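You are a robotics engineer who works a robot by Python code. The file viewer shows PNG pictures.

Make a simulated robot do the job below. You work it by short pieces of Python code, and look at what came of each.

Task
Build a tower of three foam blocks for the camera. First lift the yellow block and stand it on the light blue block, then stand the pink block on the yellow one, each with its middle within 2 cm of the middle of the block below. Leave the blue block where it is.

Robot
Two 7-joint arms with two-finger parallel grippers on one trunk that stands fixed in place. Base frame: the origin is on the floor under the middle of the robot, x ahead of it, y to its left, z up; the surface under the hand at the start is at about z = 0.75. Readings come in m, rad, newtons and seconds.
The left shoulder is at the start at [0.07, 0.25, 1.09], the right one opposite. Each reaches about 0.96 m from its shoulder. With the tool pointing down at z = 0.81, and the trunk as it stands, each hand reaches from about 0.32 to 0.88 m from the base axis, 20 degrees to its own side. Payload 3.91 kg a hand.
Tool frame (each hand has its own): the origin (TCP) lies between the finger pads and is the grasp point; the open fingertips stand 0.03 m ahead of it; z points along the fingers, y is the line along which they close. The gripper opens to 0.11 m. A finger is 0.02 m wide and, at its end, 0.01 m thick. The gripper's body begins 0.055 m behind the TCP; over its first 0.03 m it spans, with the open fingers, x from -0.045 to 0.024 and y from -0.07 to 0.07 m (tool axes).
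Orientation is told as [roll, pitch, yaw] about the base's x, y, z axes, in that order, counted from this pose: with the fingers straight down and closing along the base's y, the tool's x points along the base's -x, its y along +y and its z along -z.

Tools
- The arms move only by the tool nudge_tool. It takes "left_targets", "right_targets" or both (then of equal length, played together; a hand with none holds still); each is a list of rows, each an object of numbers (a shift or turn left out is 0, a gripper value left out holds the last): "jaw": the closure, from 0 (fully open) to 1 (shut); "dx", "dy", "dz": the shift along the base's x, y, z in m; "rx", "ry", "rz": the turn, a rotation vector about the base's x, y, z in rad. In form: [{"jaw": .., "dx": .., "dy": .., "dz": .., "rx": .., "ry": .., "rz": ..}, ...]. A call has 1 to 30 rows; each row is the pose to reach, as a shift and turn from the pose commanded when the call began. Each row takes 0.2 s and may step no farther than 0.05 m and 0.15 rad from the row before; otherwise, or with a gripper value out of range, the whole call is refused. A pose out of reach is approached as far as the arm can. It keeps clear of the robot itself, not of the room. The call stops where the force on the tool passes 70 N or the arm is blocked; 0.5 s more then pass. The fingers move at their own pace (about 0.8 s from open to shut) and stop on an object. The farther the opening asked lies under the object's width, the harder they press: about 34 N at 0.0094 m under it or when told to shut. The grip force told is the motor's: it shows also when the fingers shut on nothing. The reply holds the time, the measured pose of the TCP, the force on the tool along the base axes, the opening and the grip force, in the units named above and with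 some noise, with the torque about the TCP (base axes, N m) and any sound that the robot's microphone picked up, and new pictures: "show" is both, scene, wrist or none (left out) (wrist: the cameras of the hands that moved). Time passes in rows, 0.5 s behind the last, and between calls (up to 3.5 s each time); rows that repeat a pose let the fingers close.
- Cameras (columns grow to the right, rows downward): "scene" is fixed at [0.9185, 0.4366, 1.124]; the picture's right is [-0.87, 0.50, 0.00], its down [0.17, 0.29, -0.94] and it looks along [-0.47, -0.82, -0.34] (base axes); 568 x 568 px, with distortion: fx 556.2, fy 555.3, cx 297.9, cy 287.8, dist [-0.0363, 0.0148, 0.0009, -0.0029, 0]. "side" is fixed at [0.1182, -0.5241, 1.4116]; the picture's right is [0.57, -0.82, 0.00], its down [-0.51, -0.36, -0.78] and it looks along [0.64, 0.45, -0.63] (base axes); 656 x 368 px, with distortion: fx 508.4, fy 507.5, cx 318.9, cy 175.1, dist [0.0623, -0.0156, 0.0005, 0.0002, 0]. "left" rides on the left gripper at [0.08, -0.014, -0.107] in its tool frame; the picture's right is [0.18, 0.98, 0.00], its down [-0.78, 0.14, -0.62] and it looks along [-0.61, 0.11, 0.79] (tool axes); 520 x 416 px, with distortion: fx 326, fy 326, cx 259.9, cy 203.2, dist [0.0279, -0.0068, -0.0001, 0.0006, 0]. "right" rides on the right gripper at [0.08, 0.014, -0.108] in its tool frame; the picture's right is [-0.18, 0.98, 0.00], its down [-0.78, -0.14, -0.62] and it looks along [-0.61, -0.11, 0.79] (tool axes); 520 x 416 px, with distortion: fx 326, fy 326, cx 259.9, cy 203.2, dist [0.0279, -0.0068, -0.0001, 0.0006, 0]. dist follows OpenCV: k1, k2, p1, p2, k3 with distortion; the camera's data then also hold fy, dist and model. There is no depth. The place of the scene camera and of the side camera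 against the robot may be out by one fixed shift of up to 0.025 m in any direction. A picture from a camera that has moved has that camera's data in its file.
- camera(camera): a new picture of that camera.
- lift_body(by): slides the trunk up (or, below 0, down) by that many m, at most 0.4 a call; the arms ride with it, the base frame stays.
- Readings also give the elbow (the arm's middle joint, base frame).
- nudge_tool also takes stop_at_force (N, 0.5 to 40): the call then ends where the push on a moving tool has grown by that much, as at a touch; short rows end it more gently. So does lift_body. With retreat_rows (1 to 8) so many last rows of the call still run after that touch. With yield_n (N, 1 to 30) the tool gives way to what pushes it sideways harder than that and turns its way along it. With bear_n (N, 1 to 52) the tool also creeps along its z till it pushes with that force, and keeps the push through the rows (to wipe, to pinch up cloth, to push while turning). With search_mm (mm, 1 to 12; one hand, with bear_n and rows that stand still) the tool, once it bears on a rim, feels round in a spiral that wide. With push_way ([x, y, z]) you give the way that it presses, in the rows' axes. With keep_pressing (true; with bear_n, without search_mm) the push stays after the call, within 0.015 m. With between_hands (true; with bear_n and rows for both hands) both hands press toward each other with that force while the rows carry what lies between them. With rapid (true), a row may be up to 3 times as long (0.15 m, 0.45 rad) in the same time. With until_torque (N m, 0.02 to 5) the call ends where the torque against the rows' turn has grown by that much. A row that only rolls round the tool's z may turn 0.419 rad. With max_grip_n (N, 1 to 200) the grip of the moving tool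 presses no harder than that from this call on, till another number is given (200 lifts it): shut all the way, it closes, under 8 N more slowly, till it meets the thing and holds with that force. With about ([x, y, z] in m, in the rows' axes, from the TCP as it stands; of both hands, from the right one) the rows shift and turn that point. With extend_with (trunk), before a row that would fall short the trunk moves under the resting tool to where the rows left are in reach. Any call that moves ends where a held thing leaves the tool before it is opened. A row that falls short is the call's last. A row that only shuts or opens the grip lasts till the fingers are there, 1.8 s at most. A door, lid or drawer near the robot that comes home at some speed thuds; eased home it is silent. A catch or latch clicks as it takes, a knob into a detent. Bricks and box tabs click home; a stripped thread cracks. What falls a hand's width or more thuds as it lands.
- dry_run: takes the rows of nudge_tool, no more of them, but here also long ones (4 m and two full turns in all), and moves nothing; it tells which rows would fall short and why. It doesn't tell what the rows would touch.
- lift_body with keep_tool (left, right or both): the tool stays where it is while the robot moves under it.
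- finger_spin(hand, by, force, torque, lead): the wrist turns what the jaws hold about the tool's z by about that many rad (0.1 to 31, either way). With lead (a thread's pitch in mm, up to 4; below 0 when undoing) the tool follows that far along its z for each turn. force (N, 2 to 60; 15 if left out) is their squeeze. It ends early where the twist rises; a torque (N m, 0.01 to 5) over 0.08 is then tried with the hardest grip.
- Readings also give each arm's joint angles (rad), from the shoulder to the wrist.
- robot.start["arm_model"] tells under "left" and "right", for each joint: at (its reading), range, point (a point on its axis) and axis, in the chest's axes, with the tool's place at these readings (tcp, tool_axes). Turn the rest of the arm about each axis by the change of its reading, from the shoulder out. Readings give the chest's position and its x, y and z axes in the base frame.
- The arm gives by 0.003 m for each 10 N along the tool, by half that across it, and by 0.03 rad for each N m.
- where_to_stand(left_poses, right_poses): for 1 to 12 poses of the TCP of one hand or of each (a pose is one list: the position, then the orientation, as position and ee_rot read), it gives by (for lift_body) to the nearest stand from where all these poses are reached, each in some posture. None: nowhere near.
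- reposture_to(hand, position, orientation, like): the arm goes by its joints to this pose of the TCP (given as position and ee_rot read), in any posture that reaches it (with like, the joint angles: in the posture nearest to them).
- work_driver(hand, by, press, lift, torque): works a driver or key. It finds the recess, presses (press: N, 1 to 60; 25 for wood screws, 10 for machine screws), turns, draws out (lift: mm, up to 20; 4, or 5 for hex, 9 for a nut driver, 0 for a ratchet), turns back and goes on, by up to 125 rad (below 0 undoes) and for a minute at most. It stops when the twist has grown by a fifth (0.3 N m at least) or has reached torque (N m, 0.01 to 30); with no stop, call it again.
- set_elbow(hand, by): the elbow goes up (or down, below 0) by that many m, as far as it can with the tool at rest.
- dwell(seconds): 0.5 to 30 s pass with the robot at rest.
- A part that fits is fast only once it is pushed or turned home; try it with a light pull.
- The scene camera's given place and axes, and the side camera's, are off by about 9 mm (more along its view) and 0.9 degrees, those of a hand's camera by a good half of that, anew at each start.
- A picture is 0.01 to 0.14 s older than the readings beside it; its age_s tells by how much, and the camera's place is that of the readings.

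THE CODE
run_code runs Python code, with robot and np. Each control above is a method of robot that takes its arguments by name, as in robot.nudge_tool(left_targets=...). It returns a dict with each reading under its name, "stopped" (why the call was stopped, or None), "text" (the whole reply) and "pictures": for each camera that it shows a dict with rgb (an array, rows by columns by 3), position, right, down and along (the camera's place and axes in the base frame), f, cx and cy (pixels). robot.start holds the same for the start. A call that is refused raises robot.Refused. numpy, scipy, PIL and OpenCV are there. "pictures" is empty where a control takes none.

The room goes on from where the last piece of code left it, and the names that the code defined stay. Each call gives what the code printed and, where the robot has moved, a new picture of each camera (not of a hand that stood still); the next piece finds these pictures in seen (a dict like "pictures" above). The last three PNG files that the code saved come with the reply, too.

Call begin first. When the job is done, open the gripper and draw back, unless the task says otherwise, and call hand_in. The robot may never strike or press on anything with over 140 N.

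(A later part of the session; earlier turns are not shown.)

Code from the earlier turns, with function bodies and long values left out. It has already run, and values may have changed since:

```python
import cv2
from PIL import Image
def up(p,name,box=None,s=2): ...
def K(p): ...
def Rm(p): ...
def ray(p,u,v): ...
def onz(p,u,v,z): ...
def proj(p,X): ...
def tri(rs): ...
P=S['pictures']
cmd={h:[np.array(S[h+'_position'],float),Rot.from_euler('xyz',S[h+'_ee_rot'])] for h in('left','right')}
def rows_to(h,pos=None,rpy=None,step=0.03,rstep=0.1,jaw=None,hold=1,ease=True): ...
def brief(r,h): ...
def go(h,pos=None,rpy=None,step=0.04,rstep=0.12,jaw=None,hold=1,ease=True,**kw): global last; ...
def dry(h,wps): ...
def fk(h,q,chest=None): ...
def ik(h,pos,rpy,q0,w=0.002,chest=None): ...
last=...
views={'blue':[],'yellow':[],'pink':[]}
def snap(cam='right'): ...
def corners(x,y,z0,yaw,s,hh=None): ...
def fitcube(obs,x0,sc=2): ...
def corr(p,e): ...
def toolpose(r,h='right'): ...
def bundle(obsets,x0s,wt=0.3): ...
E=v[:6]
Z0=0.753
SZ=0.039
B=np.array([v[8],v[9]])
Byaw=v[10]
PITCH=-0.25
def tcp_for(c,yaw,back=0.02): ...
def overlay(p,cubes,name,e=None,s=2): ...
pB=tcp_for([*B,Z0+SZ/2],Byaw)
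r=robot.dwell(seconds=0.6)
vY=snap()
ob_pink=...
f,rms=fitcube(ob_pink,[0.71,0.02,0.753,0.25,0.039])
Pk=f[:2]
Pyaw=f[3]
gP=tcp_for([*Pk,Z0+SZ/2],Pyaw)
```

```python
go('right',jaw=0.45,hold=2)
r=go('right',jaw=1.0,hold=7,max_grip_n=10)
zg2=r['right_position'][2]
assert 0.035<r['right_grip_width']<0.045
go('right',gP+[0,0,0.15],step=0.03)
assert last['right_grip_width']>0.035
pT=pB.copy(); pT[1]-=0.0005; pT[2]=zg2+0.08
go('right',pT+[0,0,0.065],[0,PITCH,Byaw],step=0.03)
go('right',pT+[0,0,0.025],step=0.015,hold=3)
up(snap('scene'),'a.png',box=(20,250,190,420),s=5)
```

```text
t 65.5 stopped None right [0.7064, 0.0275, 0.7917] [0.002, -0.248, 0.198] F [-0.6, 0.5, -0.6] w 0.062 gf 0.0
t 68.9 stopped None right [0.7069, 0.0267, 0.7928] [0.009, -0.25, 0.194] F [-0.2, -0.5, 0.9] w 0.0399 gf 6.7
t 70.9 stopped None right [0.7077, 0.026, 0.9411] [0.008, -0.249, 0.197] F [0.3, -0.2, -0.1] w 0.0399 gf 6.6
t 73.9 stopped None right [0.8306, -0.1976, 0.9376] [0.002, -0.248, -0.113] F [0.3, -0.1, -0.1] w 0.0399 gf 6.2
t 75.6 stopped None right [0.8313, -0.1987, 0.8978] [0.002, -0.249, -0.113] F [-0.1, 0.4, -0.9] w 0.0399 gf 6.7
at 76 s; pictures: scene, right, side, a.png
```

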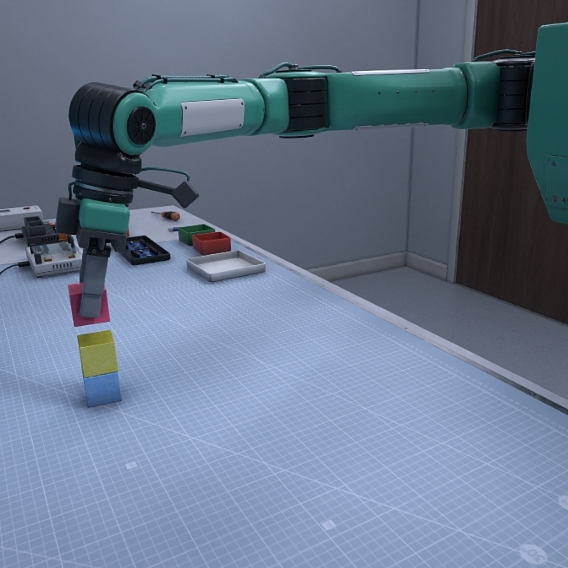

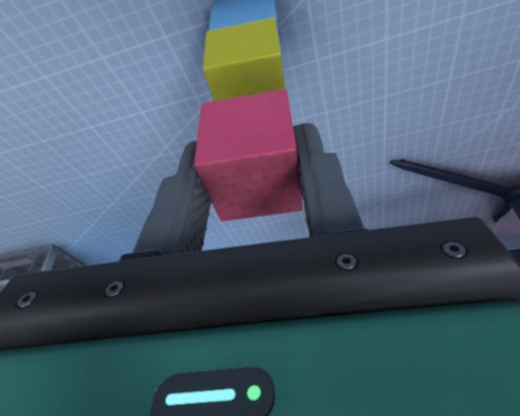

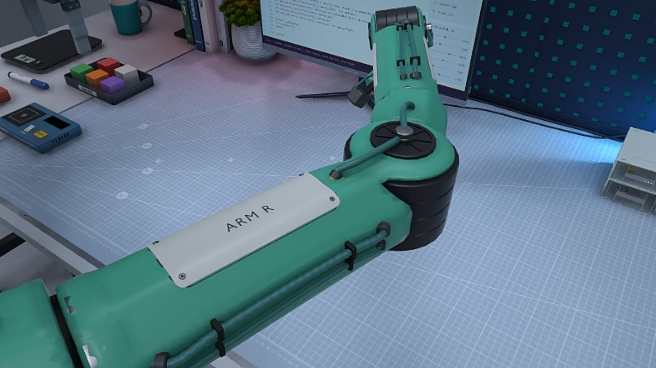

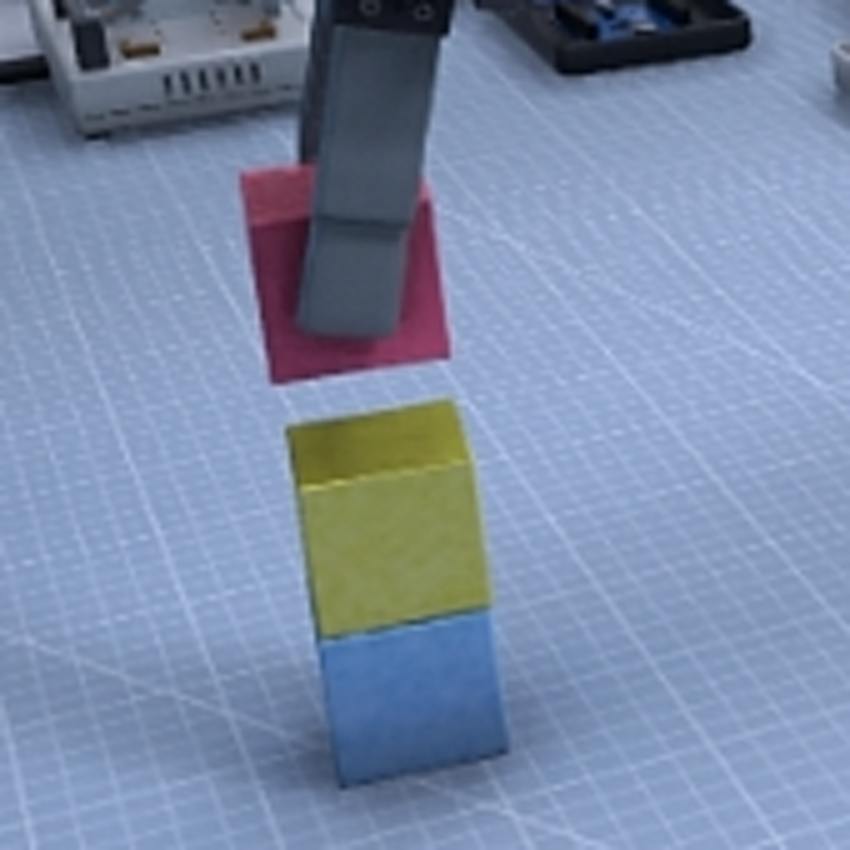

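```python
pT[0]-=0.001
go('right',pT+[0,0,0.007],step=0.01,hold=2)
r=go('right',pT+[0,0,-0.004],step=0.001,ease=False,stop_at_force=2,hold=1)
r=robot.dwell(seconds=0.6); print(r['right_position'],r.get('right_mean force'),r['right_force'])
up(snap('scene'),'a.png',box=(20,250,190,420),s=5)
```

```text
t 76.7 stopped None right [0.8301, -0.197, 0.8796] [0.002, -0.249, -0.113] F [-1.1, 0.8, 0.2] w 0.0399 gf 6.5
t: 79.5
left_position: [0.5483, 0.323, 1.0502]
left_ee_rot: [-0.002, 0.001, 0.0]
left_force: [-0.2, 0.8, 0.1]
left_moment: [0.0, 0.02, -0.01]
left_grip_width: 0.1101
left_grip_force: 0.0
left_joint angles: [1.735, 1.011, -1.412, 1.838, 1.735, -1.829, 0.857]
left_elbow: [0.297, 0.5792, 1.1444]
right_position: [0.8297, -0.1988, 0.8716]
right_ee_rot: [0.001, -0.249, -0.113]
right_force: [-0.2, 0.1, 0.0]
right_moment: [-0.02, 0.01, -0.01]
right_grip_width: 0.0399
right_grip_force: 7.0
right_joint angles: [1.503, 0.347, -1.557, 0.89, 1.368, -1.321, 0.679]
right_elbow: [0.4505, -0.3679, 1.0789]
right joints allow a turn about the tool's z of: [2.269, -3.665]
trunk travel left (down, up): [-0.539, 0.401]
chest position: [0.0045, 0.0002, 1.1043]
chest axes: [[1.0, 0.0, -0.0044], [0.0, 1.0, -0.0008], [0.0044, 0.0008, 1.0]]
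stopped in row 11 (right hand): the force on the tool changed by as much as was asked; the commanded pose now lies on the row's line, as far along as the tool got
t 79.5 stopped stopped in row 11 (right hand): the force on the tool changed by as much as was asked; the commanded pose now lies on the row's line, as far along as the tool got right [0.8297, -0.1988, 0.8716] [0.001, -0.249, -0.113] F [-0.2, 0.1, 0.0] w 0.0399 gf 7.0
[0.8289, -0.1978, 0.8715] [-0.19, 0.25, 0.92] [-0.1, 0.2, 0.9]
at 80 s; pictures: scene, right, side, a.png
```

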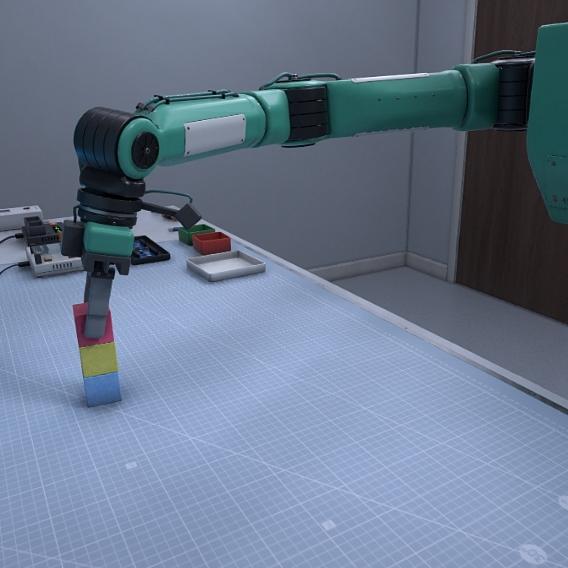

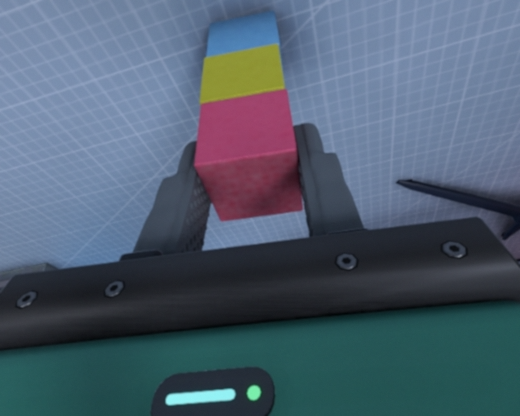

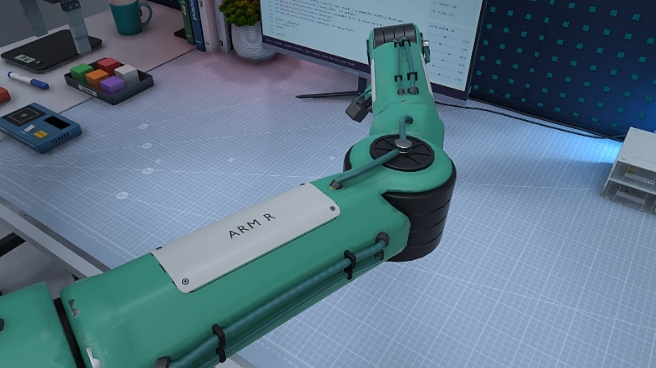

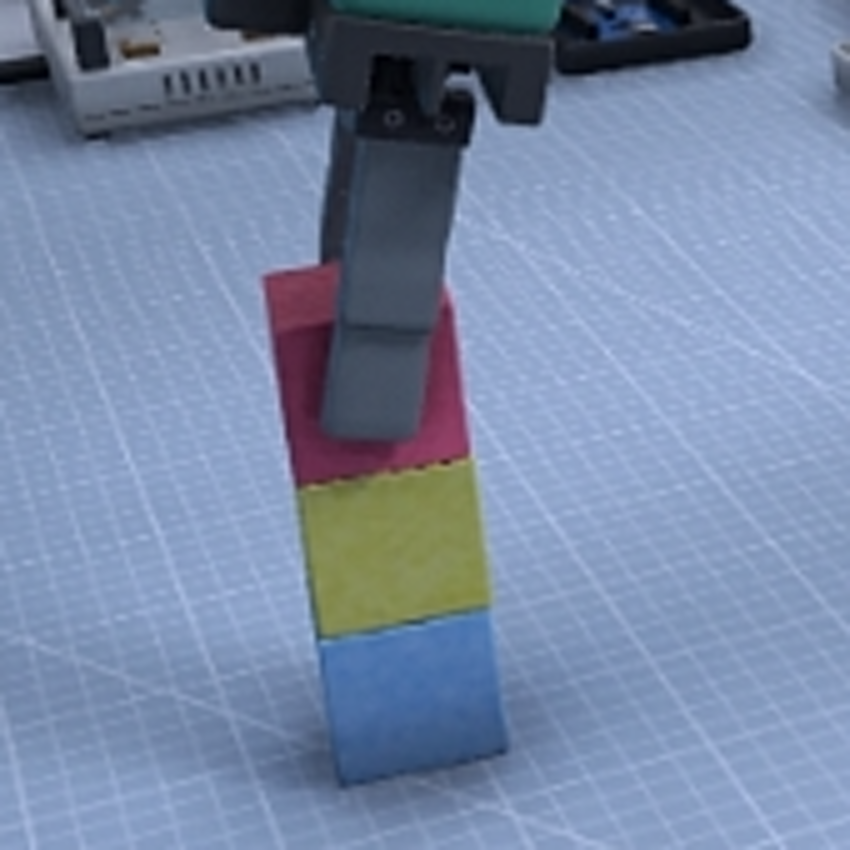

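```python
go('right',jaw=0.5,hold=3)
go('right',jaw=0.0,hold=3)
assert last['right_grip_width']>0.09
go('right',cmd['right'][0]+[-0.015,0,0.10],[0,PITCH,Byaw],step=0.025,hold=1)
go('right',[0.72,-0.22,1.0],[0,-0.15,Byaw],step=0.03,hold=2)
overlay(snap(),[(*B,Z0+i*SZ,Byaw,SZ) for i in range(3)],'c.png')
go('right',[0.56,-0.48,1.05],[0,0,0],step=0.035,hold=2)
r=robot.dwell(seconds=3)
a=snap('scene');b=snap('side')
def pair(p0,p1,box,s,name):
    ims=[cv2.resize(p['rgb'][box[1]:box[3],box[0]:box[2]],None,fx=s,fy=s,interpolation=cv2.INTER_CUBIC) for p in (p0,p1)]
    Image.fromarray(np.hstack(ims)).save(name)
pair(P['scene'],a,(55,290,145,420),6,'a.png'); pair(P['side'],b,(365,115,435,205),8,'b.png')
```

```text
t 81.2 stopped None right [0.8288, -0.1976, 0.8715] [0.002, -0.248, -0.113] F [0.0, -0.1, -0.5] w 0.055 gf 0.1
t 82.7 stopped None right [0.8289, -0.1978, 0.8713] [0.009, -0.251, -0.114] F [-0.3, -0.1, 0.8] w 0.1099 gf 0.2
t 84.6 stopped None right [0.8145, -0.1986, 0.9739] [0.005, -0.25, -0.113] F [-0.3, 1.3, -0.1] w 0.1099 gf 0.1
t 87.1 stopped None right [0.7208, -0.2181, 0.9978] [0.002, -0.153, -0.114] F [-0.2, 0.5, -0.2] w 0.1099 gf 0.1
t 90.4 stopped None right [0.5607, -0.4787, 1.0488] [0.001, -0.001, -0.007] F [-0.1, 0.9, 0.1] w 0.1099 gf 0.1
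at 93 s; pictures: scene, right, side, c.png, a.png, b.png
```

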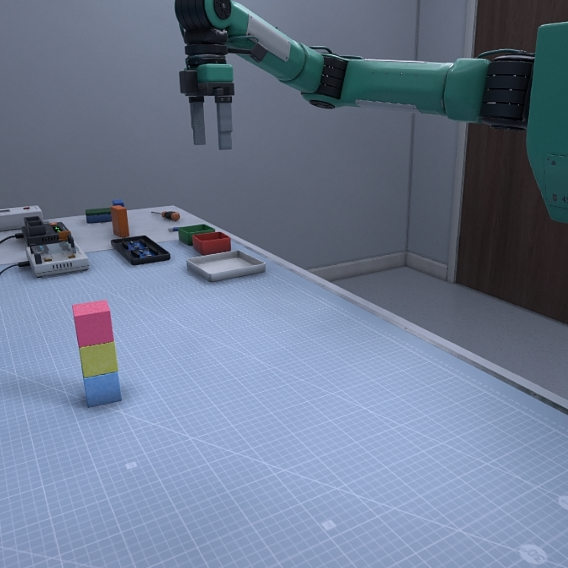

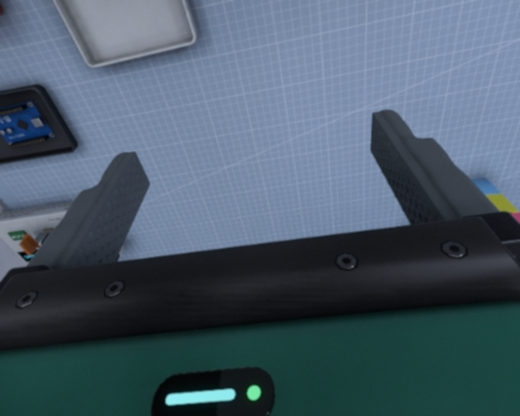

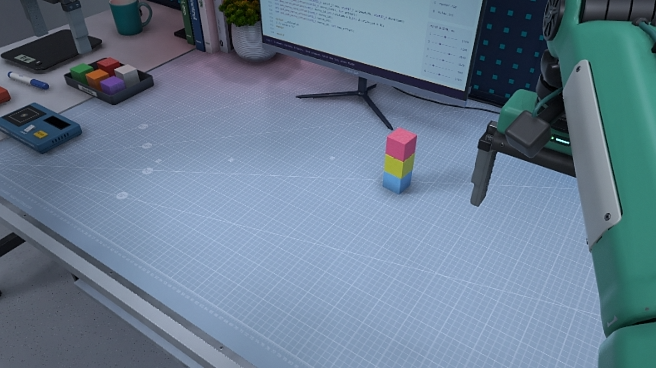

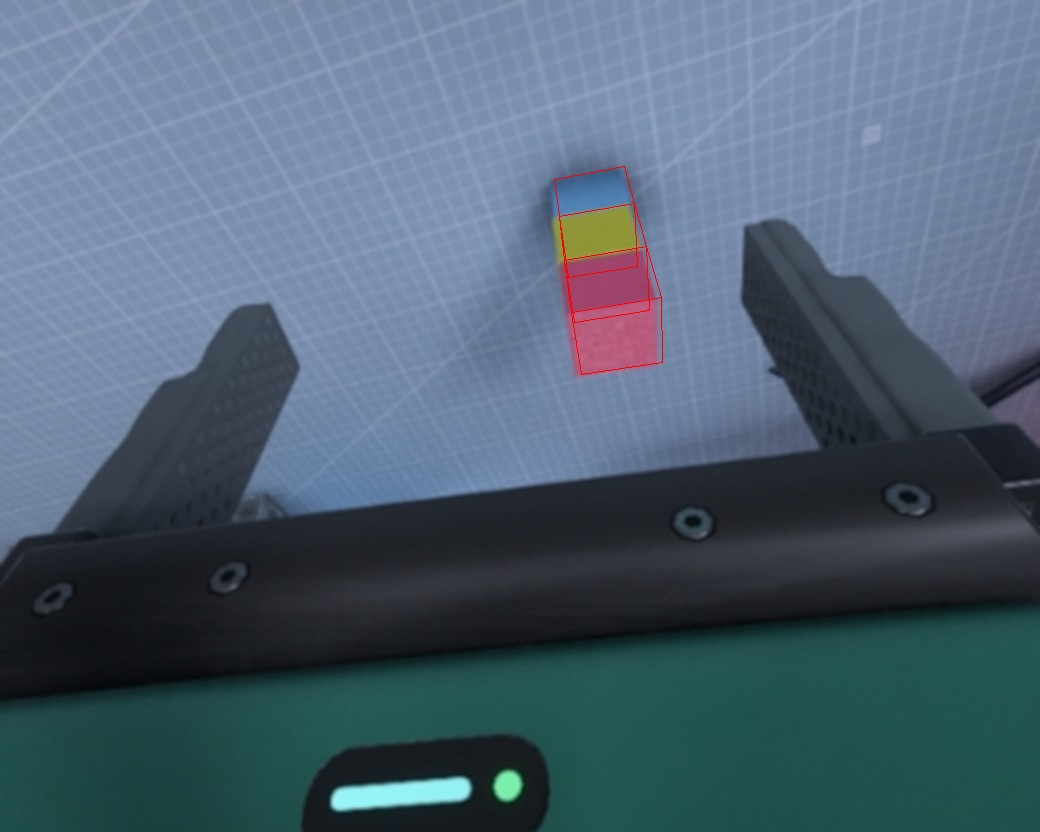

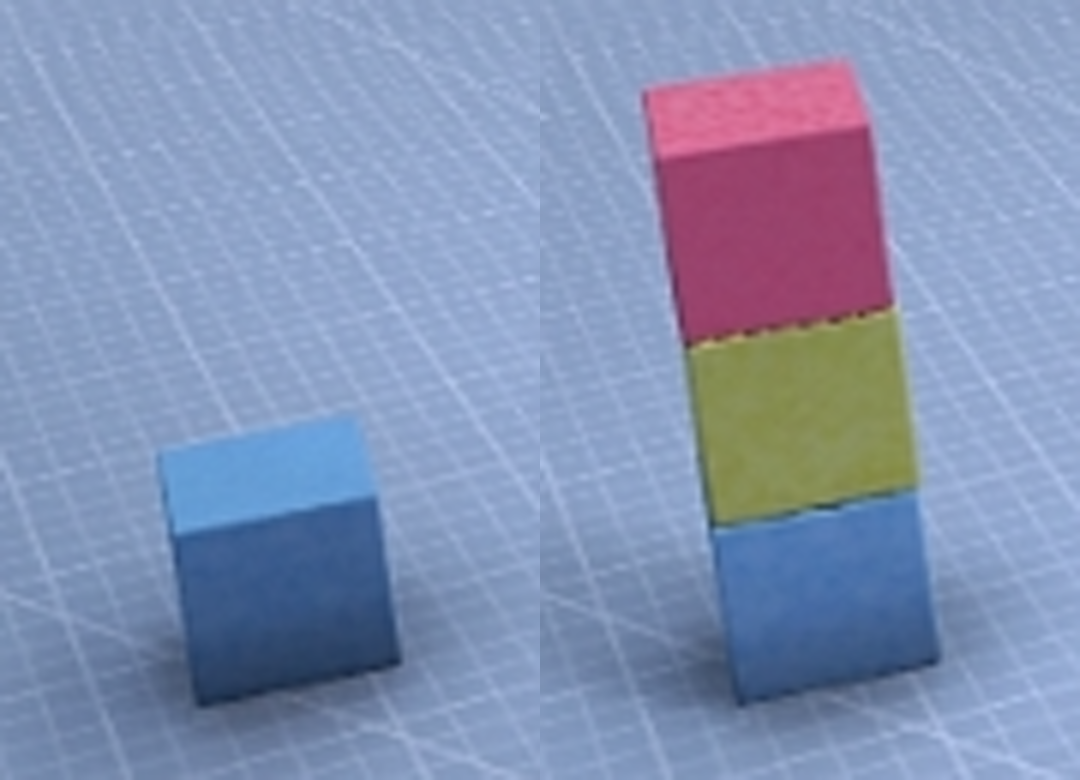

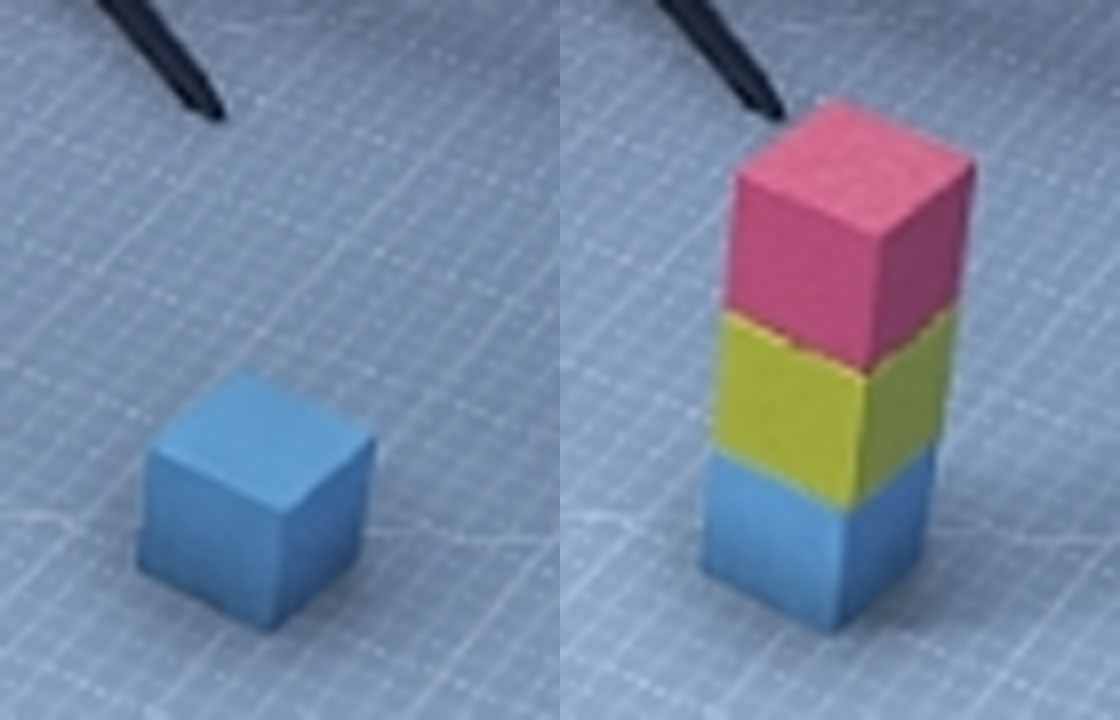

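Request:
hand_in()

```text
Handed in.
```

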